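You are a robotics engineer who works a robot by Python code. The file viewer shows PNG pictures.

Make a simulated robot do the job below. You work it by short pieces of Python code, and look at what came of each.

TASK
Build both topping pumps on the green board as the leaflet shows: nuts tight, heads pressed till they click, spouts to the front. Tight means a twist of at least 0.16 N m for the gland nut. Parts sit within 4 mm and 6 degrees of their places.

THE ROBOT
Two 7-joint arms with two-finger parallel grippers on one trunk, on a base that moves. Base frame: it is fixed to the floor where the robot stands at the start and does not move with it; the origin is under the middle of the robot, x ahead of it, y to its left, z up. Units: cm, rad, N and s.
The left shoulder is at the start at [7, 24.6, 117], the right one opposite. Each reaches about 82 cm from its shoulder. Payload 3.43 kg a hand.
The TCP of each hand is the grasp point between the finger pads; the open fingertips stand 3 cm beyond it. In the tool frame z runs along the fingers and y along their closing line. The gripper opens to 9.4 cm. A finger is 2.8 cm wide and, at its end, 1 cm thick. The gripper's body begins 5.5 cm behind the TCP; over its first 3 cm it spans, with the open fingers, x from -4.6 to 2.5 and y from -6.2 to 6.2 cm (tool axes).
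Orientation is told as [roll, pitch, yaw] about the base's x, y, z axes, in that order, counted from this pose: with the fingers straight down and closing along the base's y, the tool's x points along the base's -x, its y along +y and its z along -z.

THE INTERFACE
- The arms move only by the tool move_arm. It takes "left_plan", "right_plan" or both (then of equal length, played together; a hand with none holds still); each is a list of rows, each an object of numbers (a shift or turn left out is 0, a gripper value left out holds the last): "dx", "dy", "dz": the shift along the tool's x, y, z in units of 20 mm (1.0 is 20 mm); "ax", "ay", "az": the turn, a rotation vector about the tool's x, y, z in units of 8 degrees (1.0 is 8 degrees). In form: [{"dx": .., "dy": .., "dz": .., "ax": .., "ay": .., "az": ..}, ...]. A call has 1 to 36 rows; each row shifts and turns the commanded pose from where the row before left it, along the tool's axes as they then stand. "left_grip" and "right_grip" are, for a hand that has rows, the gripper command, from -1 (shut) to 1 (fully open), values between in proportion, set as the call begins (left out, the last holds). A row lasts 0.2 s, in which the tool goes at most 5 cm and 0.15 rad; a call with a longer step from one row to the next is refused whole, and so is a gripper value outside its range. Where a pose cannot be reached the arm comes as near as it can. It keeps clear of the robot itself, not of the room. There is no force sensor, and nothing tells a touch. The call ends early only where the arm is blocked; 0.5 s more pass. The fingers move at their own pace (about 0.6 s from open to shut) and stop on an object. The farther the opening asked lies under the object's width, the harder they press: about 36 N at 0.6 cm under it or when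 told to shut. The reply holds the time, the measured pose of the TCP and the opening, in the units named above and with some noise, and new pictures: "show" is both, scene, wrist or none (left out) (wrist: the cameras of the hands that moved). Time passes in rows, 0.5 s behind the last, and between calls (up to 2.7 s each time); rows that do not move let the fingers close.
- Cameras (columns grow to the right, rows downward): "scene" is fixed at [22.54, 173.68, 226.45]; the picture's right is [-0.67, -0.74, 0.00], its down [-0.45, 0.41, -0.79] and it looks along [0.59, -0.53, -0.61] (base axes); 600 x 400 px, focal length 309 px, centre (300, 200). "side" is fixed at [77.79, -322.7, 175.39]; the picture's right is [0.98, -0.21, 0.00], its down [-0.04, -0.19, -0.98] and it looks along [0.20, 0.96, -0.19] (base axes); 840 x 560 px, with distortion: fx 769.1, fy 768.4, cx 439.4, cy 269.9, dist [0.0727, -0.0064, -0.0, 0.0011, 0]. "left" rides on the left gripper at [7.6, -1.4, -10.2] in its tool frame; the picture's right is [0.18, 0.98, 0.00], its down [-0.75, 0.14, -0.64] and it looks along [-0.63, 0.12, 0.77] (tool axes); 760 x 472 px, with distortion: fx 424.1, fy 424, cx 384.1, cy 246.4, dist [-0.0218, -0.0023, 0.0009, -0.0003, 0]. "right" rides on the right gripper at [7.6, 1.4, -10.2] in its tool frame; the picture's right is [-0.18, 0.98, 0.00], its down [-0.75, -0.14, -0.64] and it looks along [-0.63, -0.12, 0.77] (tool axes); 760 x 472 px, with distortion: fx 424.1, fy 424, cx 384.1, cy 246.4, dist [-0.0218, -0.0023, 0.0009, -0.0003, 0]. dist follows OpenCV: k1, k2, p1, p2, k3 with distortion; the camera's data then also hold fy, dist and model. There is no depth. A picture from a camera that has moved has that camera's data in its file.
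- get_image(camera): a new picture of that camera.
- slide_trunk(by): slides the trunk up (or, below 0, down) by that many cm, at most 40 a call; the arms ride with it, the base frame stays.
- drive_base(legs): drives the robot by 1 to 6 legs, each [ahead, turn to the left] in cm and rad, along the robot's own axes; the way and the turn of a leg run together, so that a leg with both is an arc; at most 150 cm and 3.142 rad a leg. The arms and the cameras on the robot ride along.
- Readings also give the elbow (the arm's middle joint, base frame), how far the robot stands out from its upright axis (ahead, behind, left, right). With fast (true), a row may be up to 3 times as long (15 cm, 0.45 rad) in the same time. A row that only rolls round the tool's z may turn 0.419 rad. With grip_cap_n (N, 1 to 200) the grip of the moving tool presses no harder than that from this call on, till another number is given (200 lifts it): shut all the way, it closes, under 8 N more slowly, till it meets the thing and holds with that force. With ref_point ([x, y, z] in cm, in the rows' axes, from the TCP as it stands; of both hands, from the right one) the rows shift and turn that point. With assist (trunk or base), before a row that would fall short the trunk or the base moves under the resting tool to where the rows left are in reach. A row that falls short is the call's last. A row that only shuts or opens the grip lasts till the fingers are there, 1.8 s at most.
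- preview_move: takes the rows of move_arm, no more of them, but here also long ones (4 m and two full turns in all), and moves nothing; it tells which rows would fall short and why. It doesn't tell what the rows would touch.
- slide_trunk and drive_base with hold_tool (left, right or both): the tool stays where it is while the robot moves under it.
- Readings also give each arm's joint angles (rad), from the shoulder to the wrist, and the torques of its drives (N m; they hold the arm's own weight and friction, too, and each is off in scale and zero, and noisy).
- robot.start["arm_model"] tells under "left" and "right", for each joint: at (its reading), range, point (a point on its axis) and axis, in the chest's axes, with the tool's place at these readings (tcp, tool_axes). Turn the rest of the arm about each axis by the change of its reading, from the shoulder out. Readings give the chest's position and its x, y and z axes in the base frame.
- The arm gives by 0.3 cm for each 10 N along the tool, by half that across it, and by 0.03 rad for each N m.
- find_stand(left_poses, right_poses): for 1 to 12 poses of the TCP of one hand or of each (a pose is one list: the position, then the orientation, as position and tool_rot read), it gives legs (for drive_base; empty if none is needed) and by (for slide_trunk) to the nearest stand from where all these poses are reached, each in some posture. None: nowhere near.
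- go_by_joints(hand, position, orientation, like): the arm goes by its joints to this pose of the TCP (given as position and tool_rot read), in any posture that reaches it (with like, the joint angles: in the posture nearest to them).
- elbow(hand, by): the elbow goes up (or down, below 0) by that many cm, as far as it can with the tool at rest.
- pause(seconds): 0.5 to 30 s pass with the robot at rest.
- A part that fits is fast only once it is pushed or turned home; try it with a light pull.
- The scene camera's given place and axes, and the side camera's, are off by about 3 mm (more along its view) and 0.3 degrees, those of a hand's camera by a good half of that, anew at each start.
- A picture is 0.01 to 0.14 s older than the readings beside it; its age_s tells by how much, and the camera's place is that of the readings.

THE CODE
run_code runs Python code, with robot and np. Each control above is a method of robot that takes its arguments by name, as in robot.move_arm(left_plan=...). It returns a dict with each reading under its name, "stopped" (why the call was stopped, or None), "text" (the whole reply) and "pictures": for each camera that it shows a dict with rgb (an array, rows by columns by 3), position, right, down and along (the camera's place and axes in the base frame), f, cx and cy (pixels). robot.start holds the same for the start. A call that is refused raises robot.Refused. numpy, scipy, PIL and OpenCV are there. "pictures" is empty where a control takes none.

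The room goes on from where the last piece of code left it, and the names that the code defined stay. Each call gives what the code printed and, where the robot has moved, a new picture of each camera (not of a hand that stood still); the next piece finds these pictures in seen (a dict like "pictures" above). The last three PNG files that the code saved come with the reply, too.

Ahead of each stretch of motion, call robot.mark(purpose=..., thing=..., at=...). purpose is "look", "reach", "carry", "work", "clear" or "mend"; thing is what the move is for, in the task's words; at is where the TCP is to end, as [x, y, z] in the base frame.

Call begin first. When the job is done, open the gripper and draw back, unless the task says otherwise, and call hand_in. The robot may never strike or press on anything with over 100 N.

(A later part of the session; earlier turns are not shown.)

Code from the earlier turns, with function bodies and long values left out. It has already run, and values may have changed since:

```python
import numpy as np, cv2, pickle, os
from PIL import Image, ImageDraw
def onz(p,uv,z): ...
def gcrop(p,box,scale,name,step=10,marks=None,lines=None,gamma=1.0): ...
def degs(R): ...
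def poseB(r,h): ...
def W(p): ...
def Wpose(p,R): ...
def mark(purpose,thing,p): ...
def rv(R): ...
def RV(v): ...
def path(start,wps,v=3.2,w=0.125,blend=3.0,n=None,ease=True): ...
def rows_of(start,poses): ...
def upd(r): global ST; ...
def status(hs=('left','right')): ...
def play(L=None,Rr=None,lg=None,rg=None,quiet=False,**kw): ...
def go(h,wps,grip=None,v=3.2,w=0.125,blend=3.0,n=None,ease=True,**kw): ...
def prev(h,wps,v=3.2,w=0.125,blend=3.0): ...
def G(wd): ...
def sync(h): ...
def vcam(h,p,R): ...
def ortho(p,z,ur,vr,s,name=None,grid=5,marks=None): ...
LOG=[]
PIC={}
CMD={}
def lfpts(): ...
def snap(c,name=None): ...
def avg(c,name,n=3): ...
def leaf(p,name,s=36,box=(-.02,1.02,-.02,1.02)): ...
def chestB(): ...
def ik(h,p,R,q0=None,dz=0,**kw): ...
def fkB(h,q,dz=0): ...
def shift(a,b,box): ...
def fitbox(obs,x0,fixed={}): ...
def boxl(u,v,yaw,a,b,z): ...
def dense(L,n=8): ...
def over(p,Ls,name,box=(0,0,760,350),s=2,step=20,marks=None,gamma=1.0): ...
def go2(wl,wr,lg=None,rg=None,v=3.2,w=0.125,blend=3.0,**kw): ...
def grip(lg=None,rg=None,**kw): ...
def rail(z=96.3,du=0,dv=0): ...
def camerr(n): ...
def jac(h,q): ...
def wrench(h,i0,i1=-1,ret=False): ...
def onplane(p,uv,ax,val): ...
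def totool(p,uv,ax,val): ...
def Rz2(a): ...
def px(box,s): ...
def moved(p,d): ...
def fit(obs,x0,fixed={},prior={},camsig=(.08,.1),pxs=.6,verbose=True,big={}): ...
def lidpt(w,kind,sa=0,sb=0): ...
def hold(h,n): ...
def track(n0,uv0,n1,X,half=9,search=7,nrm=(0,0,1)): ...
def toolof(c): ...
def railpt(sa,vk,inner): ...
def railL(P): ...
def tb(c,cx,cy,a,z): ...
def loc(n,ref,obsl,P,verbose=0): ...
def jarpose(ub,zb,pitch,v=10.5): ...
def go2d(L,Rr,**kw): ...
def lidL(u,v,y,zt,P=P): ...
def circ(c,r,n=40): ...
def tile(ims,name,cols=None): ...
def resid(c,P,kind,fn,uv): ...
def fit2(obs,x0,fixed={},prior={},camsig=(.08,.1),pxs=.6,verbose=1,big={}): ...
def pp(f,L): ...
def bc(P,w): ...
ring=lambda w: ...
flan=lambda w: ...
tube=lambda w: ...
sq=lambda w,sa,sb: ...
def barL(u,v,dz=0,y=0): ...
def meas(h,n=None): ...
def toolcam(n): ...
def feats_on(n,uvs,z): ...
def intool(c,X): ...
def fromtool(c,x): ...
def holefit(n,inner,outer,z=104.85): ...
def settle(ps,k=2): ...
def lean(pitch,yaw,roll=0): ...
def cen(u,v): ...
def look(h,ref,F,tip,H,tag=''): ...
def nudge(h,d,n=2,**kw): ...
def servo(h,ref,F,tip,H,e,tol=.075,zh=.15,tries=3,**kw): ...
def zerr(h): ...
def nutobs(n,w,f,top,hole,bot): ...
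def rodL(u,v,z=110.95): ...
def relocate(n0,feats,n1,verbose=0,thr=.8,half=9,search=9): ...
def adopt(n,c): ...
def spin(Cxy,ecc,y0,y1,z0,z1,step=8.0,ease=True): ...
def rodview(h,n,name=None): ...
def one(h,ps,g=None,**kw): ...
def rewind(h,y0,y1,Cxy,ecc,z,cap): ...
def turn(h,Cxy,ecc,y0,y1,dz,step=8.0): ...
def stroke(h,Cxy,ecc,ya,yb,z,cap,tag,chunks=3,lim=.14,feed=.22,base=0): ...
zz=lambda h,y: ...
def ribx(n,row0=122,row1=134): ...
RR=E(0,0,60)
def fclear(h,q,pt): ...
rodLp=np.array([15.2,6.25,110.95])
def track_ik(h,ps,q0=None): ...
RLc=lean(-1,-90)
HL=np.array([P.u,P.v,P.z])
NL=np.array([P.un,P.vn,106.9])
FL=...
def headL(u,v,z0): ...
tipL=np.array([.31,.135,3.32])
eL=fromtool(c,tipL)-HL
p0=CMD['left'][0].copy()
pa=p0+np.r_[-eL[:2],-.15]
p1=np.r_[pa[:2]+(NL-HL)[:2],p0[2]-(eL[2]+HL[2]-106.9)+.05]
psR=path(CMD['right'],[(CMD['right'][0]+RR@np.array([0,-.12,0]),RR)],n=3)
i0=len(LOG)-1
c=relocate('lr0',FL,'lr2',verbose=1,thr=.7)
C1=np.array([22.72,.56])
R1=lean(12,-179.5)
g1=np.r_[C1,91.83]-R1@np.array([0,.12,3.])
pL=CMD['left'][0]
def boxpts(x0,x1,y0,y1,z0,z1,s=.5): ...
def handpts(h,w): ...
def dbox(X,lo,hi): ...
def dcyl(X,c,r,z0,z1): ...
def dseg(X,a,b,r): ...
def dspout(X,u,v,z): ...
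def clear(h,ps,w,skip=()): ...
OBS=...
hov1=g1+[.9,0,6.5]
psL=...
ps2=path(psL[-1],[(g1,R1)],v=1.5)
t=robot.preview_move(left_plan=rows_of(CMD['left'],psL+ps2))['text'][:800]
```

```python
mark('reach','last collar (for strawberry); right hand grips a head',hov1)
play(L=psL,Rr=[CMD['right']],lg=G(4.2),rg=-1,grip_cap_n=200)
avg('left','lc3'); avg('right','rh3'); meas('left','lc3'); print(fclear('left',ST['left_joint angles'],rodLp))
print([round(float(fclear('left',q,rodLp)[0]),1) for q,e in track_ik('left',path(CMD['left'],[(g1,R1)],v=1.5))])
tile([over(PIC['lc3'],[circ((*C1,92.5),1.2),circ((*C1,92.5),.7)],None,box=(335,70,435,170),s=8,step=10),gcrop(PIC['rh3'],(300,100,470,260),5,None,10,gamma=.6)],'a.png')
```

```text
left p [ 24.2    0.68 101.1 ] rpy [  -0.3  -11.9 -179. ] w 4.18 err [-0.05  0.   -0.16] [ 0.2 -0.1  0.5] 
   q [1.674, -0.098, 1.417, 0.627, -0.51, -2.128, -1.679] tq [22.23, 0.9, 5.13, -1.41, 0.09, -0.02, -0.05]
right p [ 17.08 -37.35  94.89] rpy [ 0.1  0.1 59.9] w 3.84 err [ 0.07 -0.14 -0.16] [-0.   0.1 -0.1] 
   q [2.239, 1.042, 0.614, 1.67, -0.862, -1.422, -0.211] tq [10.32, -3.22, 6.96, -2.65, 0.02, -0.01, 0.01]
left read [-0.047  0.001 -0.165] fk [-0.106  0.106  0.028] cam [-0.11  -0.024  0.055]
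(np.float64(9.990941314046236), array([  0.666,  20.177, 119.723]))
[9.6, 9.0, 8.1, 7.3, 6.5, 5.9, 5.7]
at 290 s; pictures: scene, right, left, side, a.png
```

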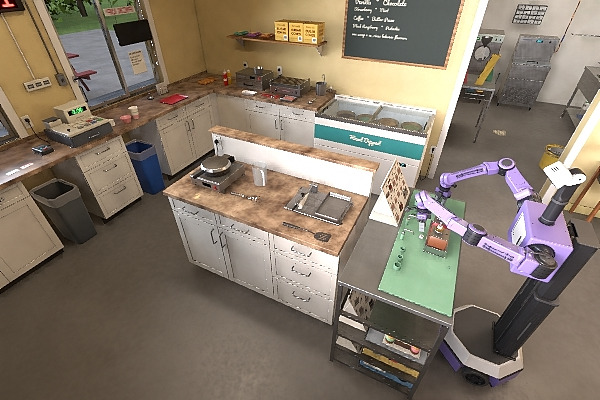

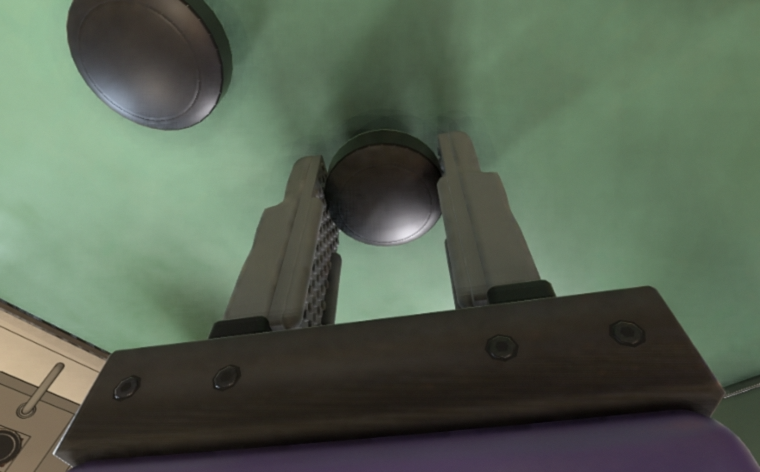

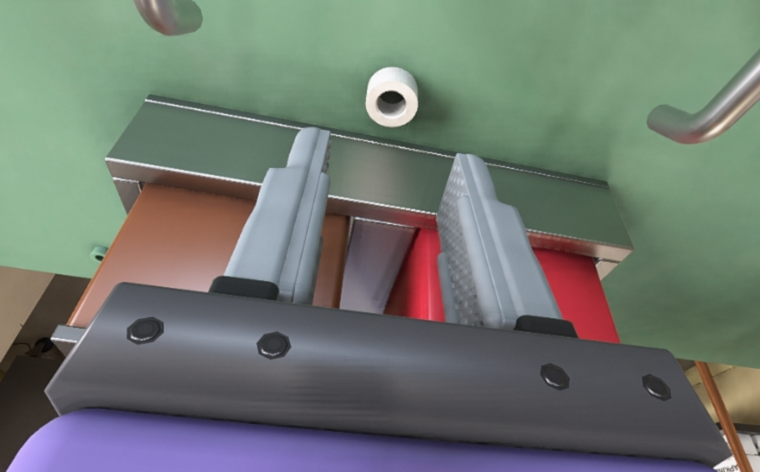

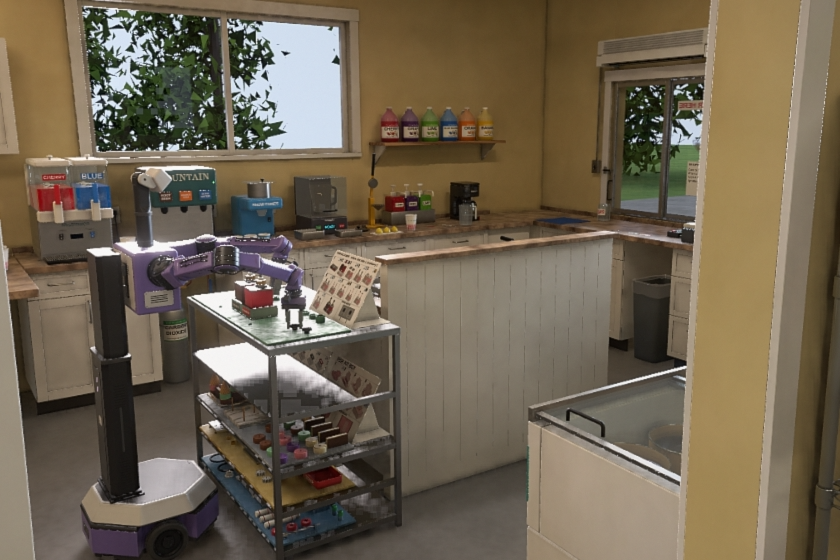

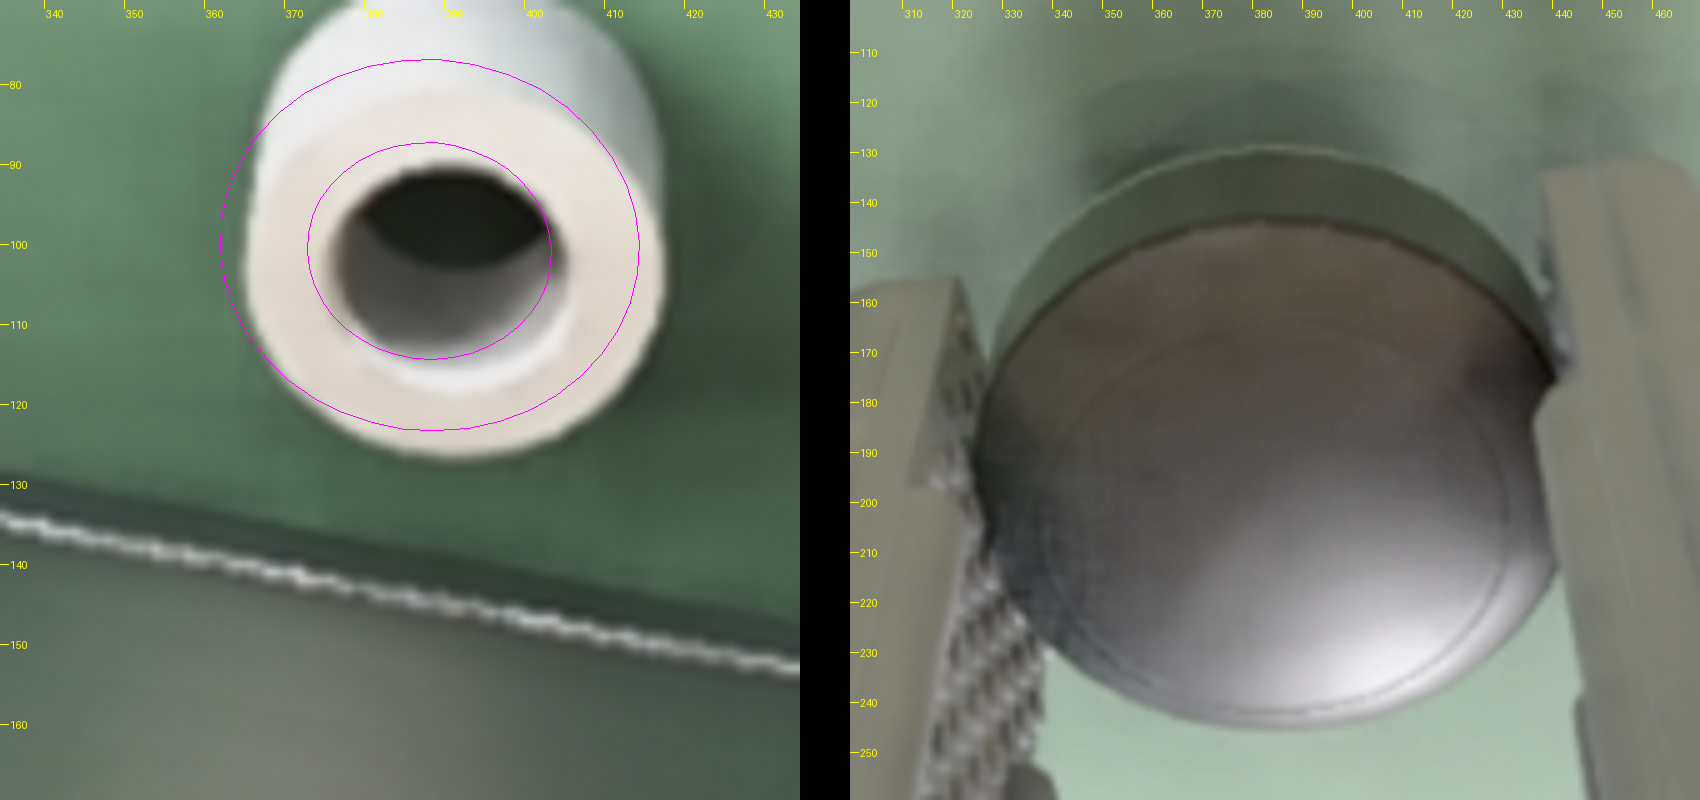

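```python
f=px((335,70),8)
co=pp(f,[(243,275),(300,400),(455,461),(600,415),(667,280)])
ci=pp(f,[(450,160),(325,270),(578,280),(450,394)])
P,C=fit2([('lc3','circ',lambda P:((P.u,P.v,92.5),P.R),co),('lc3','circ',lambda P:((P.u,P.v,92.5),P.r),ci)],dict(u=22.7,v=.5,R=1.2,r=.7),camsig=None)
offL=toolof(PIC['lc3'])[0]-CMD['left'][0]
print('rail back',onz(PIC['lc3'],[(149,96),(608,182)],91.35))
g1=np.array([P.u+.1,P.v,91.85])-R1@np.array([0,.12,3.])-offL*[1,1,0]; print(g1)
psL=path(CMD['left'],[(g1+[.45,0,2.5],R1),(g1,R1)],v=1.4,blend=1)
clear('left',psL,4.2)
mark('reach','last collar (for strawberry)',g1)
i0=len(LOG)-1
play(L=psL); wrench('left',i0)
avg('left','lc4'); meas('left','lc4'); print(fclear('left',ST['left_joint angles'],rodLp))
t,R=toolof(PIC['lc4']); cc=t+R@np.array([0,.12,3.]); cc[2]=92.5; print(cc)
over(PIC['lc4'],[circ(cc,1.2),circ(cc,.7)],'a.png',box=(290,100,490,240),s=6,step=10)
```

```text
u=22.57(0.02) v=0.39(0.01) R=1.23(0.02) r=0.75(0.02)
max res px [0.3 0.6]
rail back [[ 19.67   12.176  91.35 ]
 [ 19.769 -12.853  91.35 ]]
[23.406  0.531 94.785]
left [((0.9, 6), ('body', 'lids')), ((1.08, 6), ('body', 'spL')), ((1.09, 6), ('fing', 'rail')), ((1.79, 6), ('body', 'spR')), ((2.16, 4), ('body', 'nutL')), ((2.29, 6), ('fing', 'lids')), ((2.31, 4), ('body', 'nutR'))]
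left p [23.48  0.3  94.79] rpy [  -0.3  -11.9 -179. ] w 4.18 err [ 0.08 -0.24  0.01] [ 0.2 -0.1  0.5] 
   q [1.588, -0.072, 1.356, 0.7, -0.616, -1.953, -1.749] tq [21.36, 0.11, 5.18, -1.46, -0.02, 0.02, 0.02]
left dtq [-0.87 -0.79  0.05 -0.05 -0.11  0.04  0.07] F [-0.7  1.6  1.1] M [-0.31 -0.04 -0.  ]
left read [ 0.079 -0.235  0.005] fk [-0.052  0.013  0.065] cam [-0.085 -0.15  -0.008]
(np.float64(5.703166219214816), array([  0.897,  20.951, 117.1  ]))
[22.705  0.262 92.5  ]
at 292 s; pictures: scene, left, side, a.png
```

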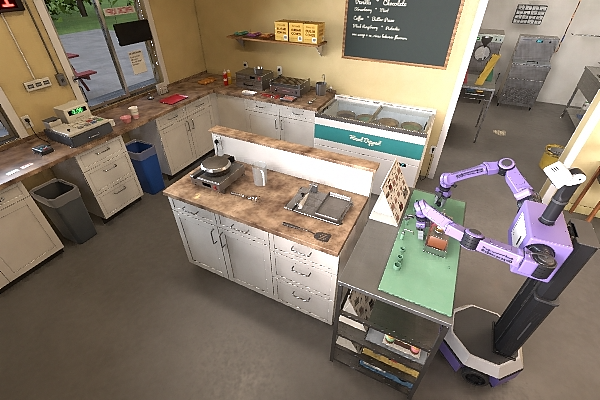

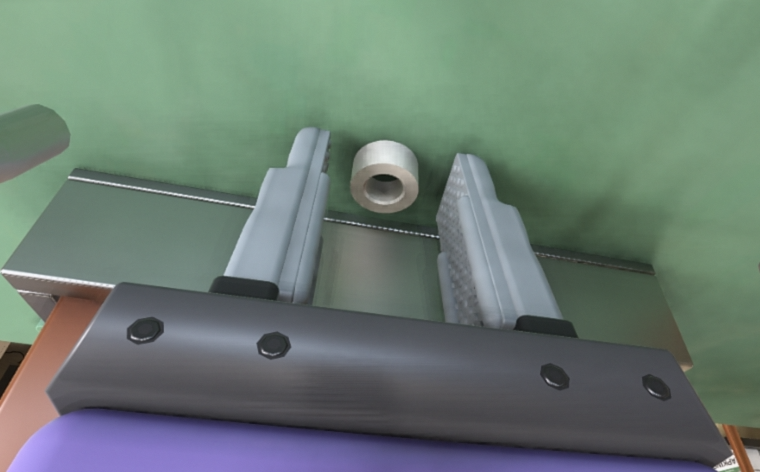

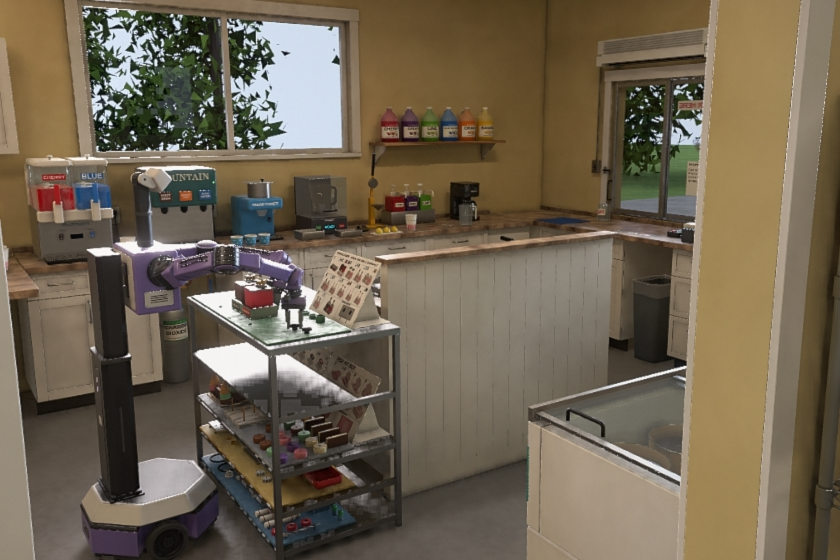

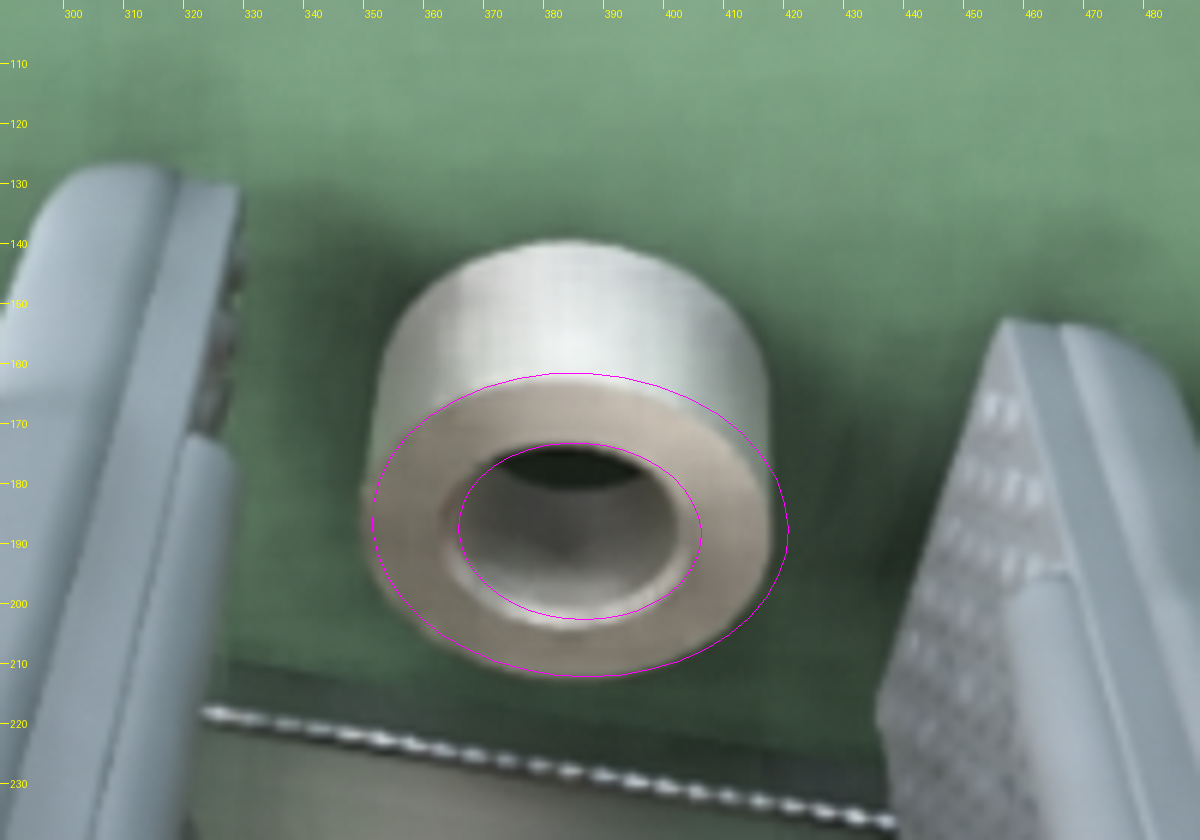

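```python
one('left',[CMD['left']],-1,grip_cap_n=20); print(ST['left_gripper_width'])
g1=CMD['left'][0].copy()
tipL=R1.T@(np.r_[cc[:2],91.35]-t); print(tipL)
hov=np.array([15.3,-6.42,110.97+3.3])-R1@tipL
psL=path(CMD['left'],[(g1+[.7,0,6],R1),((23.0,-.6,112),R1),(hov+[3.3,2.6,.6],R1),(hov,R1)],v=2.6,blend=[3,4,2.5])
clear('left',psL,2.3)
print(min(OBS['rodR']((p+R@tipL)[None])[0] for p,R in psL))
tx=robot.preview_move(left_plan=rows_of(CMD['left'],psL))['text'][:500]; print(len(psL),tx)
if 'every row' in tx and 2.1<ST['left_gripper_width']<2.45:
    mark('carry','second collar to the strawberry rod',hov)
    play(L=psL)
    avg('left','lr3b'); meas('left','lr3b')
    over(PIC['lr3b'],rodL(15.3,-6.42)+[circ((15.3,-6.42,108.08),1.2)],'a.png',box=(280,0,500,220),s=5,step=10)
```

```text
2.3
[0.109 0.119 3.48 ]
left [((1.0, 0), ('body', 'lids')), ((1.19, 0), ('fing', 'rail')), ((1.43, 0), ('body', 'spL')), ((2.03, 0), ('body', 'spR')), ((2.12, 0), ('body', 'nutL')), ((2.27, 0), ('body', 'nutR')), ((2.39, 0), ('fing', 'lids'))]
3.269999999999996
14 every row is in reach
left p [ 15.95  -6.06 117.8 ] rpy [  -0.3  -11.9 -179. ] w 2.3 err [0.03 0.24 0.1 ] [ 0.2 -0.1  0.5] 
   q [2.007, -0.169, 1.473, 0.735, -0.042, -2.438, -1.227] tq [18.39, 3.71, 5.45, -3.08, 0.12, 0.05, 0.05]
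left read [0.03  0.241 0.103] fk [0.068 0.083 0.062] cam [-0.027  0.164  0.105]
at 297 s; pictures: scene, left, side, a.png
```

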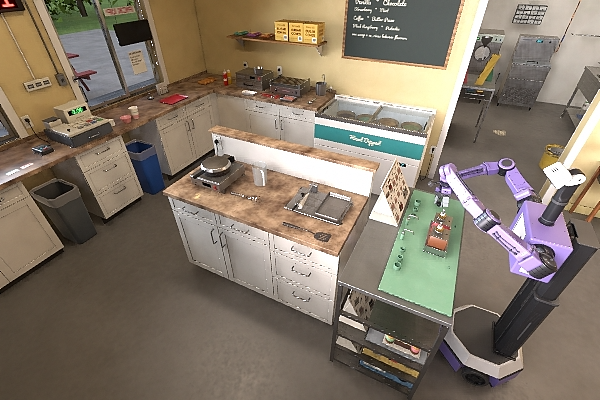

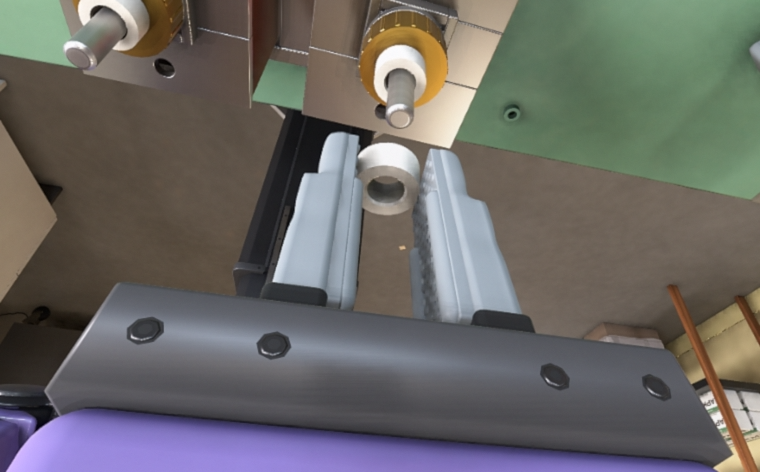

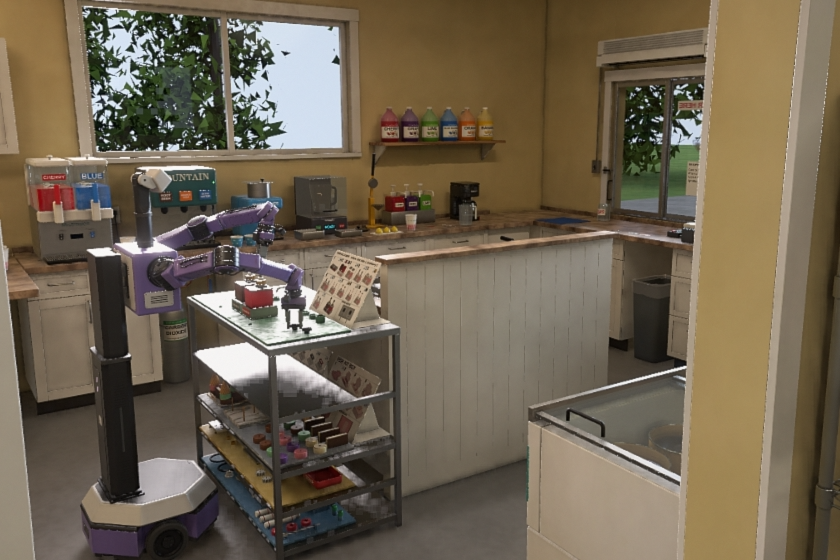

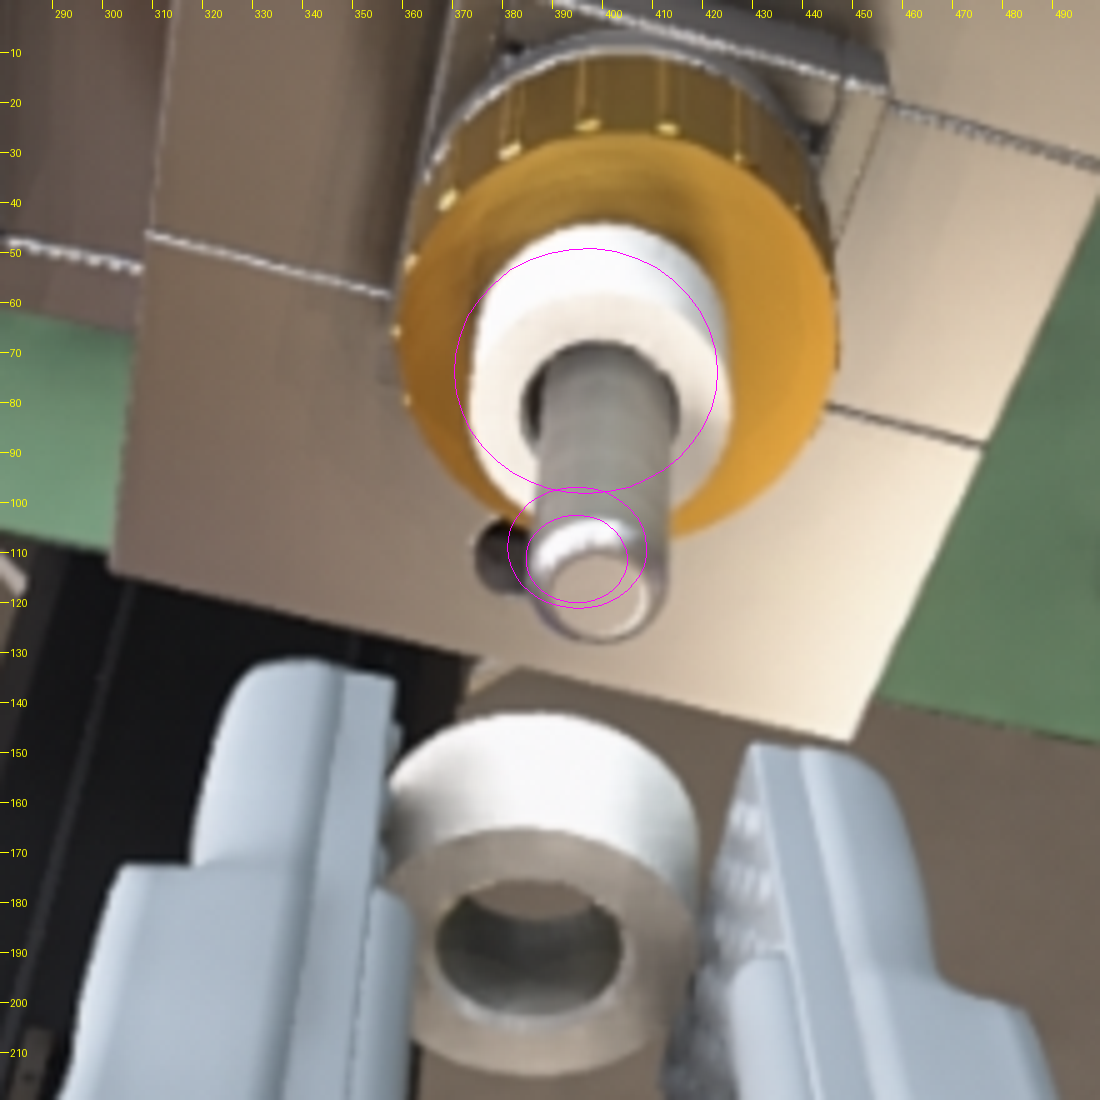

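```python
PL=lidL.__defaults__[0]; print({k:round(float(v),2) for k,v in PL.__dict__.items() if not k.startswith('_')})
f=px((280,0),5)
n='lr3b'
rodc=pp(f,[(528,580),(548,622),(600,645),(652,622),(668,575),(600,520),(548,535)])
rodside=pp(f,[(538,440),(533,520),(671,440),(670,520)])
nutc=pp(f,[(588,124),(668,128),(738,157),(510,150),(448,200),(411,262),(396,331),(406,400),(831,277)])
colc=pp(f,[(470,410),(490,480),(733,410),(715,470),(600,293)])
o=[(n,'circ',lambda P:((P.u,P.v,110.98-.15+P.dz),.58),rodc),(n,'cyl',lambda P:((P.u,P.v,110),.58),rodside),(n,'circ',lambda P:((P.un,P.vn,106.85+P.dz),2.14),nutc),(n,'circ',lambda P:((P.uc,P.vc,108.08+P.dz),1.21),colc),
 (n,'pt',lambda P:np.array([P.ul,P.vl,103.85+P.dz])+Rz2(P.y)@[-PL.S/2,PL.S/2,0],f(109,571)),(n,'pt',lambda P:np.array([P.ul,P.vl,103.85+P.dz])+Rz2(P.y)@[-PL.S/2,-PL.S/2,0],f(850,742))]
P,C=fit2(o,dict(u=15,v=-6.4,dz=0,un=15,vn=-6.4,uc=15,vc=-6.4,ul=14,vl=-6.4,y=0),camsig=None)
P0,C=fit2(o,dict(u=15,v=-6.4,un=15,vn=-6.4,uc=15,vc=-6.4,ul=14,vl=-6.4,y=0),fixed=dict(dz=0),camsig=None)
t,R=toolof(PIC[n]); print(t)
co=pp(f,[(430,857),(530,826),(640,858),(697,950),(640,1047),(535,1077),(440,1052)])
ci=pp(f,[(535,878),(425,950),(640,950),(530,1028)])
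cb=pp(f,[(540,712),(430,742),(640,742)])
Pc,C=fit2([(n,'circ',lambda P:((P.u,P.v,P.z),P.R),co),(n,'circ',lambda P:((P.u,P.v,P.z),P.r),ci),(n,'circ',lambda P:((P.u+P.du,P.v,P.z-1.19),P.R),cb)],dict(u=15.3,v=-6.3,z=115.5,R=1.2,r=.73,du=0),prior=dict(z=(t[2]-2.25,.1),R=(1.2,.015)),camsig=None)
print(intool(PIC[n],(Pc.u+Pc.du,Pc.v,Pc.z-1.19)))
```

```text
{'uR': 6.51, 'vR': -21.57, 'yR': -4.15, 'uL': 10.26, 'vL': 22.38, 'yL': -130.34, 'S': 9.66, 'zt': 92.58, 'zb': 93.57, 'ab': 1.19, 'So': 4.26, 'Si': 3.26, 'ah': -3.31, 'ur': 13.99, 'vr': -0.09, 'yr': -0.05, 'Wl': 9.65, 't': 1.16, 'pv': 6.39, 'zr': 96.14}
u=15.10(0.06) v=-6.65(0.02) dz=0.09(0.09) un=14.99(0.04) vn=-6.77(0.01) uc=14.97(0.05) vc=-6.63(0.02) ul=13.80(0.07) vl=-6.70(0.05) y=-2.62(0.39)
max res px [0.9 0.5 0.6 0.3 0.2 0.2]
u=15.05(0.02) v=-6.66(0.01) un=14.95(0.01) vn=-6.77(0.01) uc=14.92(0.02) vc=-6.64(0.02) ul=13.74(0.03) vl=-6.70(0.05) y=-2.60(0.39)
max res px [1.  0.6 0.3 0.4 0.1 0.1]
[ 15.889  -6.138 117.802]
u=15.10(0.09) v=-6.27(0.02) z=115.49(0.09) R=1.19(0.01) r=0.75(0.01) du=0.02(0.03)
max res px [1.3 0.9 0. ]
[-0.021  0.142  3.585]
at 297 s; pictures: none, as the robot has not moved
```

```python
tipL=np.array([.01,.14,3.55]); HRl=np.array([15.07,-6.655,111.02])
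FL=feats_on(n,[f(109,571),f(850,742),f(150,236),f(985,445),f(888,103),(166,68),(251,107)],103.89)+feats_on(n,[(512,114)],92)+feats_on(n,[f(888,88)],104.89)+feats_on(n,[(77,56)],111.0)
e=fromtool(PIC[n],tipL)-HRl; print(e)
p0=CMD['left'][0]; tg=p0-e+[0,0,.5]
psL=path(CMD['left'],[(np.r_[tg[:2],tg[2]+1.2],R1),(tg,R1)],v=.9,blend=.5)
mark('carry','second collar onto the strawberry rod',tg)
play(L=psL); avg('left','lr4b')
c=relocate(n,FL,'lr4b',verbose=1,thr=.75); eL=fromtool(c,tipL)-HRl; print('collar-rod',eL)
over(c,rodL(*HRl)+[circ(HRl-[0,0,2],.58)],'a.png',box=(300,60,470,230),s=5,step=10)
```

```text
[0.086 0.385 3.308]
left p [ 15.86  -6.65 114.91] rpy [  -0.3  -11.9 -179. ] w 2.3 err [0.03 0.04 0.02] [ 0.2 -0.1  0.5] 
   q [1.96, -0.147, 1.466, 0.812, -0.145, -2.33, -1.272] tq [17.83, 3.11, 5.68, -2.85, -0.09, 0.12, -0.12]
tracked 5 of 10 [0.  0.9 0.3 0.7 0.3]
collar-rod [-0.036 -0.096  0.394]
at 299 s; pictures: scene, left, side, a.png
```

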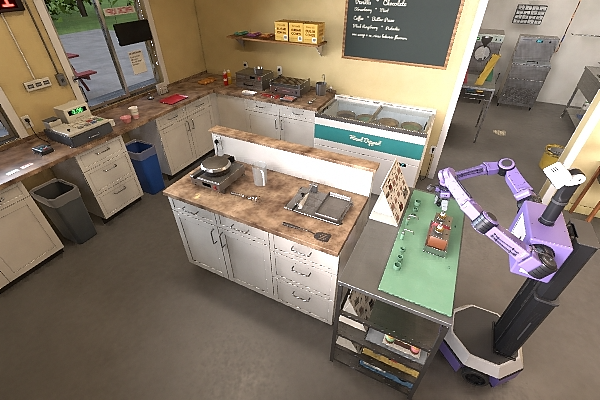

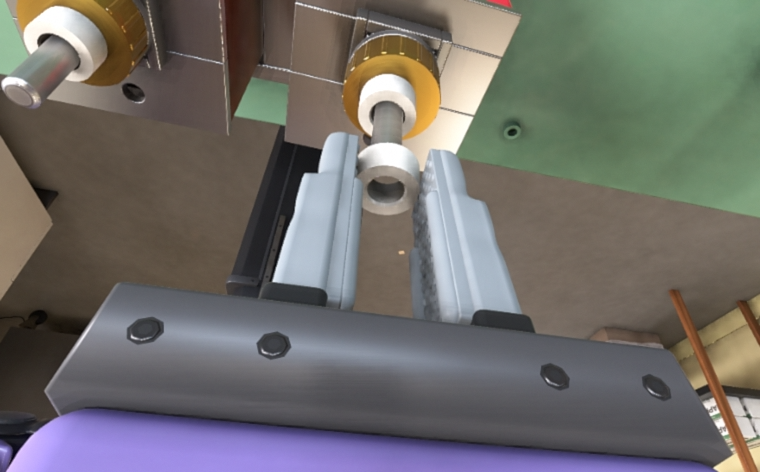

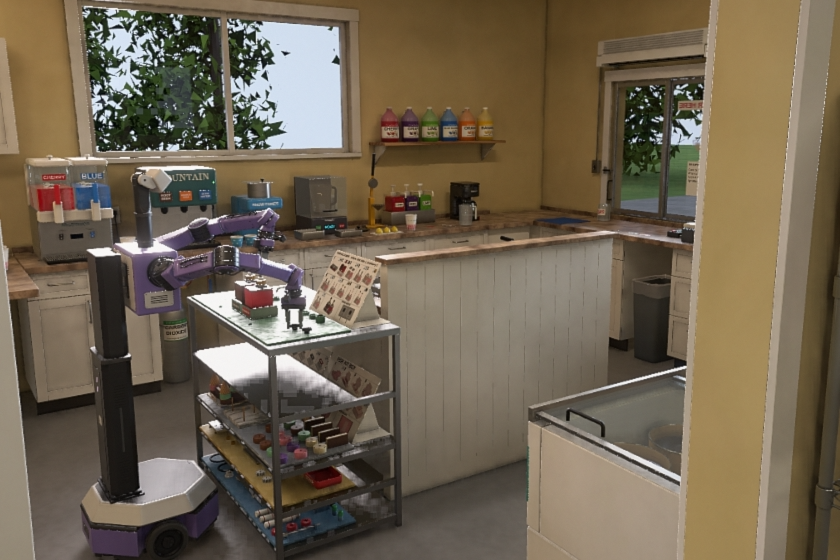

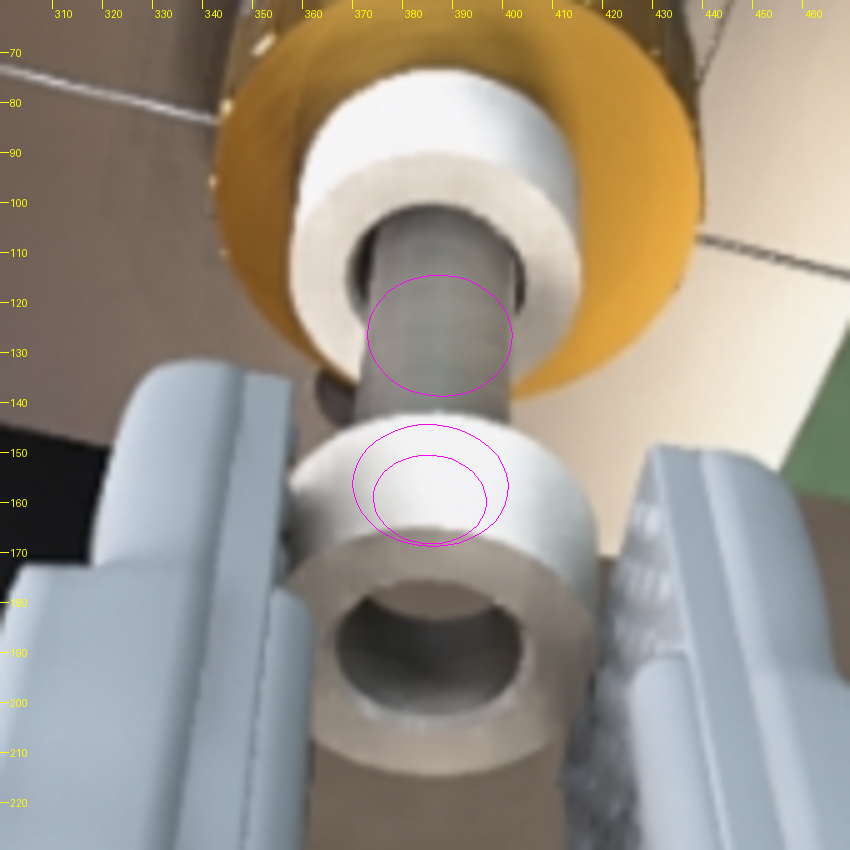

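```python
p0=CMD['left'][0].copy(); pa=p0+np.r_[-eL[:2]*.8,-.15]; p1=np.r_[pa[:2]+[-.04,-.03],p0[2]-(eL[2]+HRl[2]-108.12)+.0]
psL=[(pa,R1)]+path((pa,R1),[(pa+[0,0,-1.0],R1),(p1,R1)],v=.7,blend=.4)
mark('carry','second collar down the strawberry rod',p1)
i0=len(LOG)-1
play(L=psL)
avg('left','lr5b'); wrench('left',i0); print(zerr('left'))
c=relocate('lr3b',FL,'lr5b',verbose=1,thr=.7); print('collar bottom',fromtool(c,tipL))
gcrop(PIC['lr5b'],(300,70,470,270),4,'a.png',10)
```

```text
left p [ 15.94  -6.46 111.74] rpy [  -0.2  -11.9 -179. ] w 2.3 err [0.12 0.18 0.14] [ 0.1 -0.1  0.5] 
   q [1.89, -0.112, 1.491, 0.887, -0.265, -2.25, -1.297] tq [16.16, 2.65, 5.32, -2.14, -0.21, -0.29, 0.0]
left dtq [-1.67 -0.46 -0.36  0.71 -0.12 -0.41  0.12] F [ 2.3 -1.2  1.7] M [-0.37  0.09 -0.03]
[0.023 0.082 0.227]
tracked 4 of 10 [0.4 0.1 0.4 0.3]
collar bottom [ 15.08   -6.775 108.311]
at 301 s; pictures: scene, left, side, a.png
```

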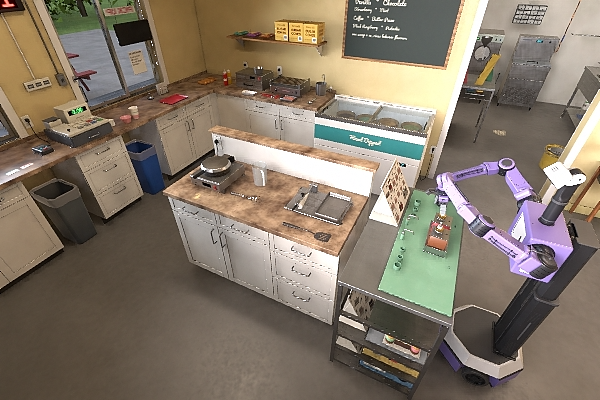

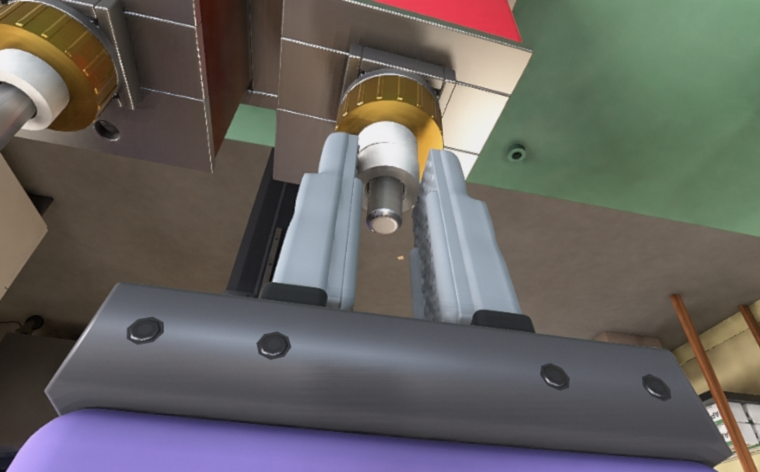

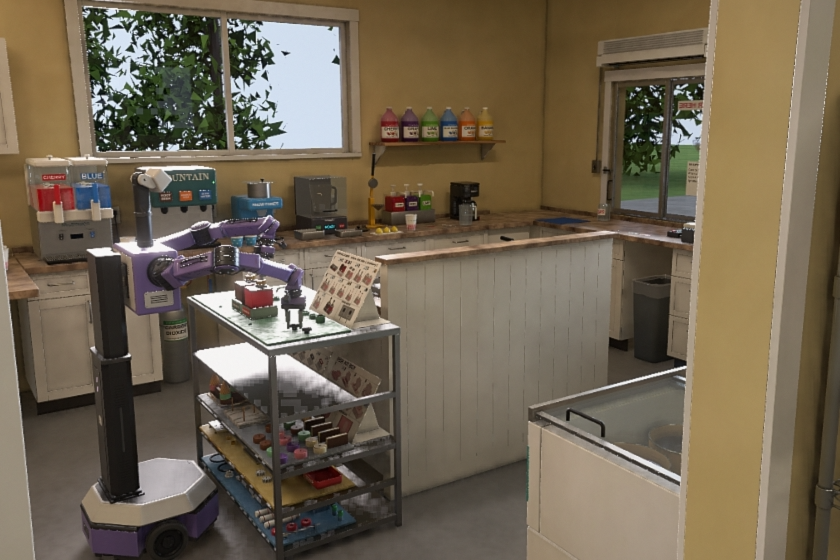

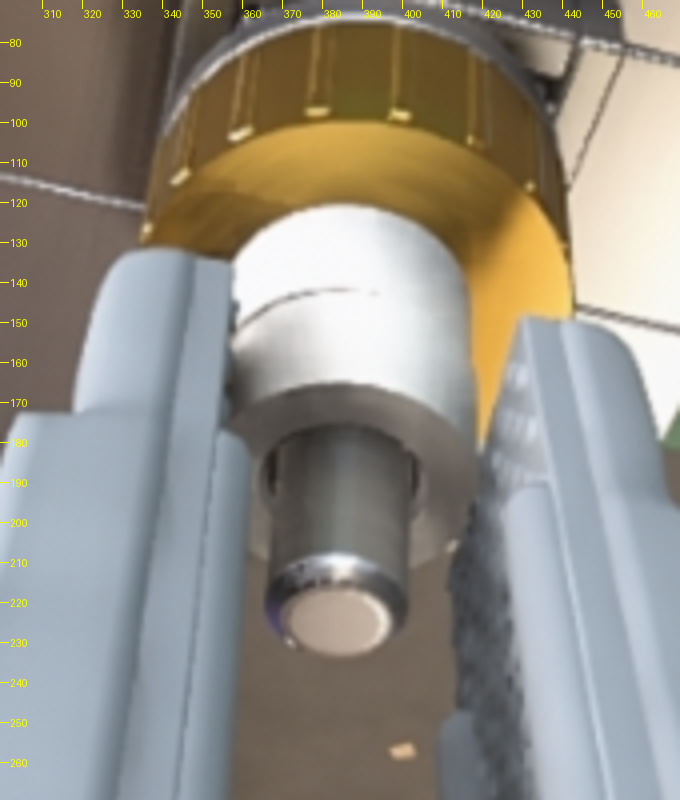

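```python
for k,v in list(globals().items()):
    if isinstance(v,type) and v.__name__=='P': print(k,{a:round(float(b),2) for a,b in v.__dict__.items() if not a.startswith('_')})
tile([Image.fromarray(PIC[n]['rgb']) for n in ('pr1','pr2','pr3','pr4','pr5','pr6')],'a.png',2)
for n in ('pr1','pr2','pr3','pr4','pr5','pr6'): print(n,np.round(toolof(PIC[n])[0],2),np.round(degs(toolof(PIC[n])[1])))
```

```text
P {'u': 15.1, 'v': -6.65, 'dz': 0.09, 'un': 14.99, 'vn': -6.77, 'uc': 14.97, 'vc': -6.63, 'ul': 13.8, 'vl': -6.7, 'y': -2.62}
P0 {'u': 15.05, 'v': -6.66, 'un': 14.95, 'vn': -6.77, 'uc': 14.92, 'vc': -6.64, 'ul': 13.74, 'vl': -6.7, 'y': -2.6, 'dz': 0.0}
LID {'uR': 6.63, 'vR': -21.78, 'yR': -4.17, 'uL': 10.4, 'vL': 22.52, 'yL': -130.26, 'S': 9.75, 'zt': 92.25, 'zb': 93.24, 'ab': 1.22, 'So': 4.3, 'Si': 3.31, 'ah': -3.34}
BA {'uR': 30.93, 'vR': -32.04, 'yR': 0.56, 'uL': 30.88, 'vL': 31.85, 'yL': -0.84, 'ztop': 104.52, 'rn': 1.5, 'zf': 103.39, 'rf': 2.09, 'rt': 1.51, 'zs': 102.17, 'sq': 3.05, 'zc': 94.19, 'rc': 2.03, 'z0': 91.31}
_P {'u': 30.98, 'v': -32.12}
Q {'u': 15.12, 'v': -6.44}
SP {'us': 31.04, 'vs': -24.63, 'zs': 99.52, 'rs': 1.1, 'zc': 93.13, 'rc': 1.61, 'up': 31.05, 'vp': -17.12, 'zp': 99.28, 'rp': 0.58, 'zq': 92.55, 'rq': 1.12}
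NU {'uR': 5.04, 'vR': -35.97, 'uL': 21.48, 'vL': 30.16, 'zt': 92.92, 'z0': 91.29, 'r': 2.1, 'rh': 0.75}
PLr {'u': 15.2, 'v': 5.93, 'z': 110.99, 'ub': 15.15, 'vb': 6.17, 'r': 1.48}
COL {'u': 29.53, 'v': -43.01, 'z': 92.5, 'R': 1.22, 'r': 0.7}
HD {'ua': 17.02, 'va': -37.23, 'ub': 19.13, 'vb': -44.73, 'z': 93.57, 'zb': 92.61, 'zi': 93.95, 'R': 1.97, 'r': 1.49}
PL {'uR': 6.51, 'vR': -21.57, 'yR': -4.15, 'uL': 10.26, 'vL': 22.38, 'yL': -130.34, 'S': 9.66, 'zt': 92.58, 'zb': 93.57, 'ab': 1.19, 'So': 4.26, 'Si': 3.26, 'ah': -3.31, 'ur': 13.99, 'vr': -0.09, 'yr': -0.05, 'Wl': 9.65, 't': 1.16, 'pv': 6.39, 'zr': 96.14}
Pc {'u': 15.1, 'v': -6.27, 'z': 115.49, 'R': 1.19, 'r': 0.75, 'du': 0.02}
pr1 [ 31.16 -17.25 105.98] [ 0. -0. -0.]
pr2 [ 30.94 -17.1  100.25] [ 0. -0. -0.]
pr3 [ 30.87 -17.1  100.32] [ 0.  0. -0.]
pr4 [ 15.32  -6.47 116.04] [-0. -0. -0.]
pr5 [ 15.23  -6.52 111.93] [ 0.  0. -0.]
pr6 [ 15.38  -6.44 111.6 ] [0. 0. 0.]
at 301 s; pictures: a.png
```

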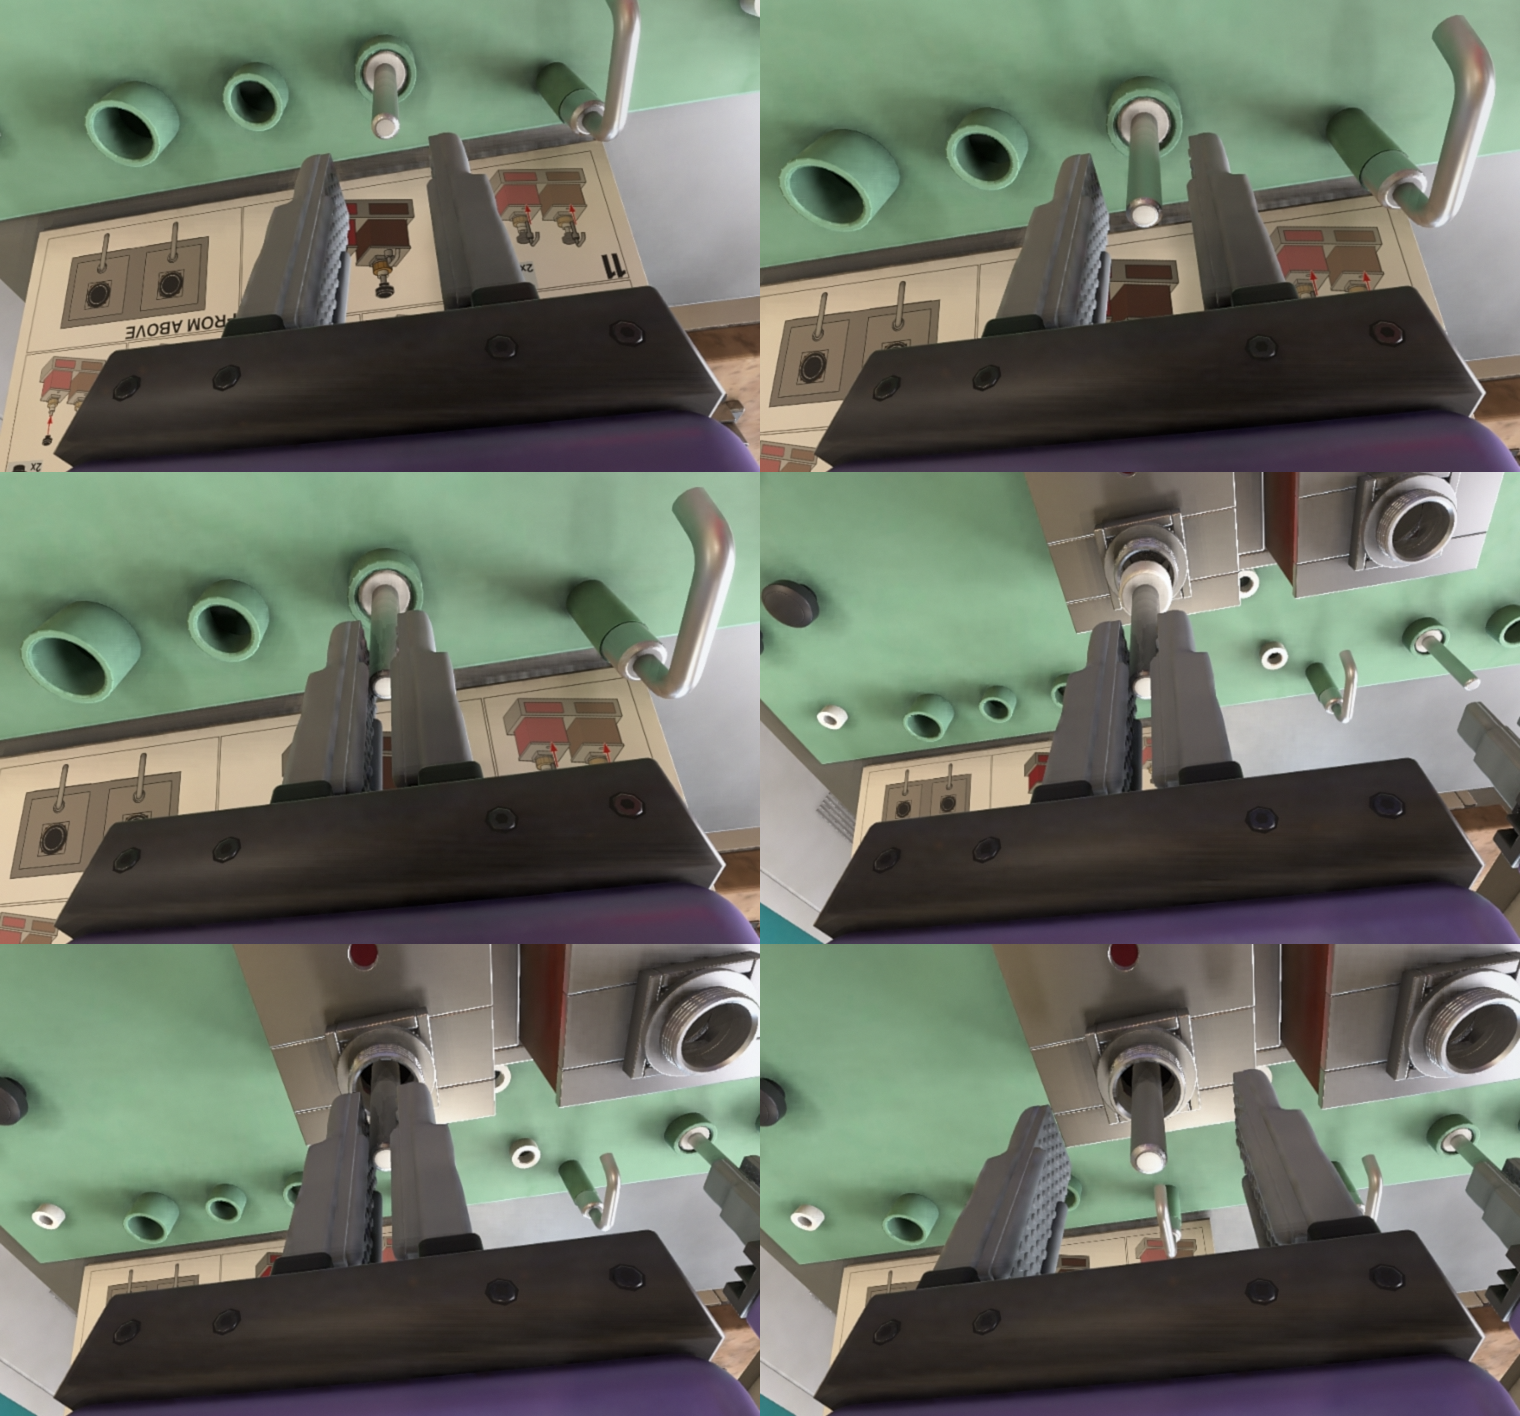

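```python
toolcam('rh3')
f0=px((300,100),5); f=lambda x,y:f0(x-850,y)
h_top=pp(f,[(1270,218),(1150,244),(1040,320),(1400,240),(1500,310),(1280,731),(1150,706),(1050,645),(1420,702),(1520,625)])
h_bot=pp(f,[(1275,145),(1150,175),(1400,172),(1060,245),(1490,238)])
h_in=pp(f,[(1275,328),(1040,520),(1510,515),(1280,712)])
tz=toolof(PIC['rh3'])[0][2]; print(tz, poseB(ST,'right')[0])
def fithead(n,h_top,h_bot,h_in,z0,sz=.08):
    P,C=fit2([(n,'circ',lambda P:((P.u,P.v,P.z+2.22),P.R),h_top),(n,'circ',lambda P:((P.u,P.v,P.z+2.22-P.h),P.R),h_bot),(n,'circ',lambda P:((P.u,P.v,P.z+2.22+P.hi),P.r),h_in)],dict(u=0,v=0,z=z0,R=2,r=1.5,h=.96,hi=.38),prior=dict(z=(z0,sz),R=(1.985,.015)),camsig=None)
    return np.array([-P.u,P.v,-P.z])
tipH=fithead('rh3T',h_top,h_bot,h_in,-(94.93-91.35)); print(tipH)
RS=lean(-8,-179.5)
SL=np.array([33.45,7.2])
gS=np.r_[SL-[.45,0],97.35]-RS@np.array([0,0,3.]); hovS=gS+[0,0,5.5]; print(gS)
pL=CMD['left'][0]
psL=[CMD['left']]*2+path(CMD['left'],[(pL+[.7,0,4.8],R1),((25.5,2.2,114),lean(-2,-179.5)),(hovS,RS)],v=2.7,blend=[1.5,5])
pR=CMD['right'][0]
hovR=np.array([15.25,-6.43,110.98+4.9])-RR@tipH
psR=[CMD['right']]*2+path(CMD['right'],[(pR+[0,0,7],RR),((15.8,-19,120),RR),(hovR,RR)],v=2.5,blend=[4,6])
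n=max(len(psR),len(psL)); print(len(psL),len(psR))
psR+= [psR[-1]]*(n-len(psR)); psL+=[psL[-1]]*(n-len(psL))
print(np.round([np.linalg.norm((a[0]-b[0])[:2]) for a,b in zip(psL,psR)]))
clear('left',psL[4:],4.0); clear('right',psR,3.9)
t=robot.preview_move(left_plan=rows_of(CMD['left'],psL),right_plan=rows_of(CMD['right'],psR))['text'][:800]; print(t)
t=robot.preview_move(left_plan=rows_of(CMD['left'],psL+path(psL[-1],[(gS,RS)],v=1.5)))['text'][:800]; print(t)
```

```text
94.95356646738318 [ 17.034 -37.355  94.92 ]
u=-0.02(0.05) v=0.01(0.01) z=-3.64(0.07) R=1.97(0.01) r=1.49(0.01) h=1.00(0.04) hi=0.40(0.03)
max res px [0.9 1.5 0.5]
[0.024 0.005 3.641]
[ 32.582   7.2   100.321]
15 23
[31. 31. 31. 31. 31. 32. 33. 33. 34. 34. 34. 34. 35. 34. 33. 32. 30. 29. 27. 25. 24. 23. 22.]
left [((2.34, 1), ('fing', 'rodR'))]
right []
every row is in reach
every row is in reach
at 301 s; pictures: scene, side
```

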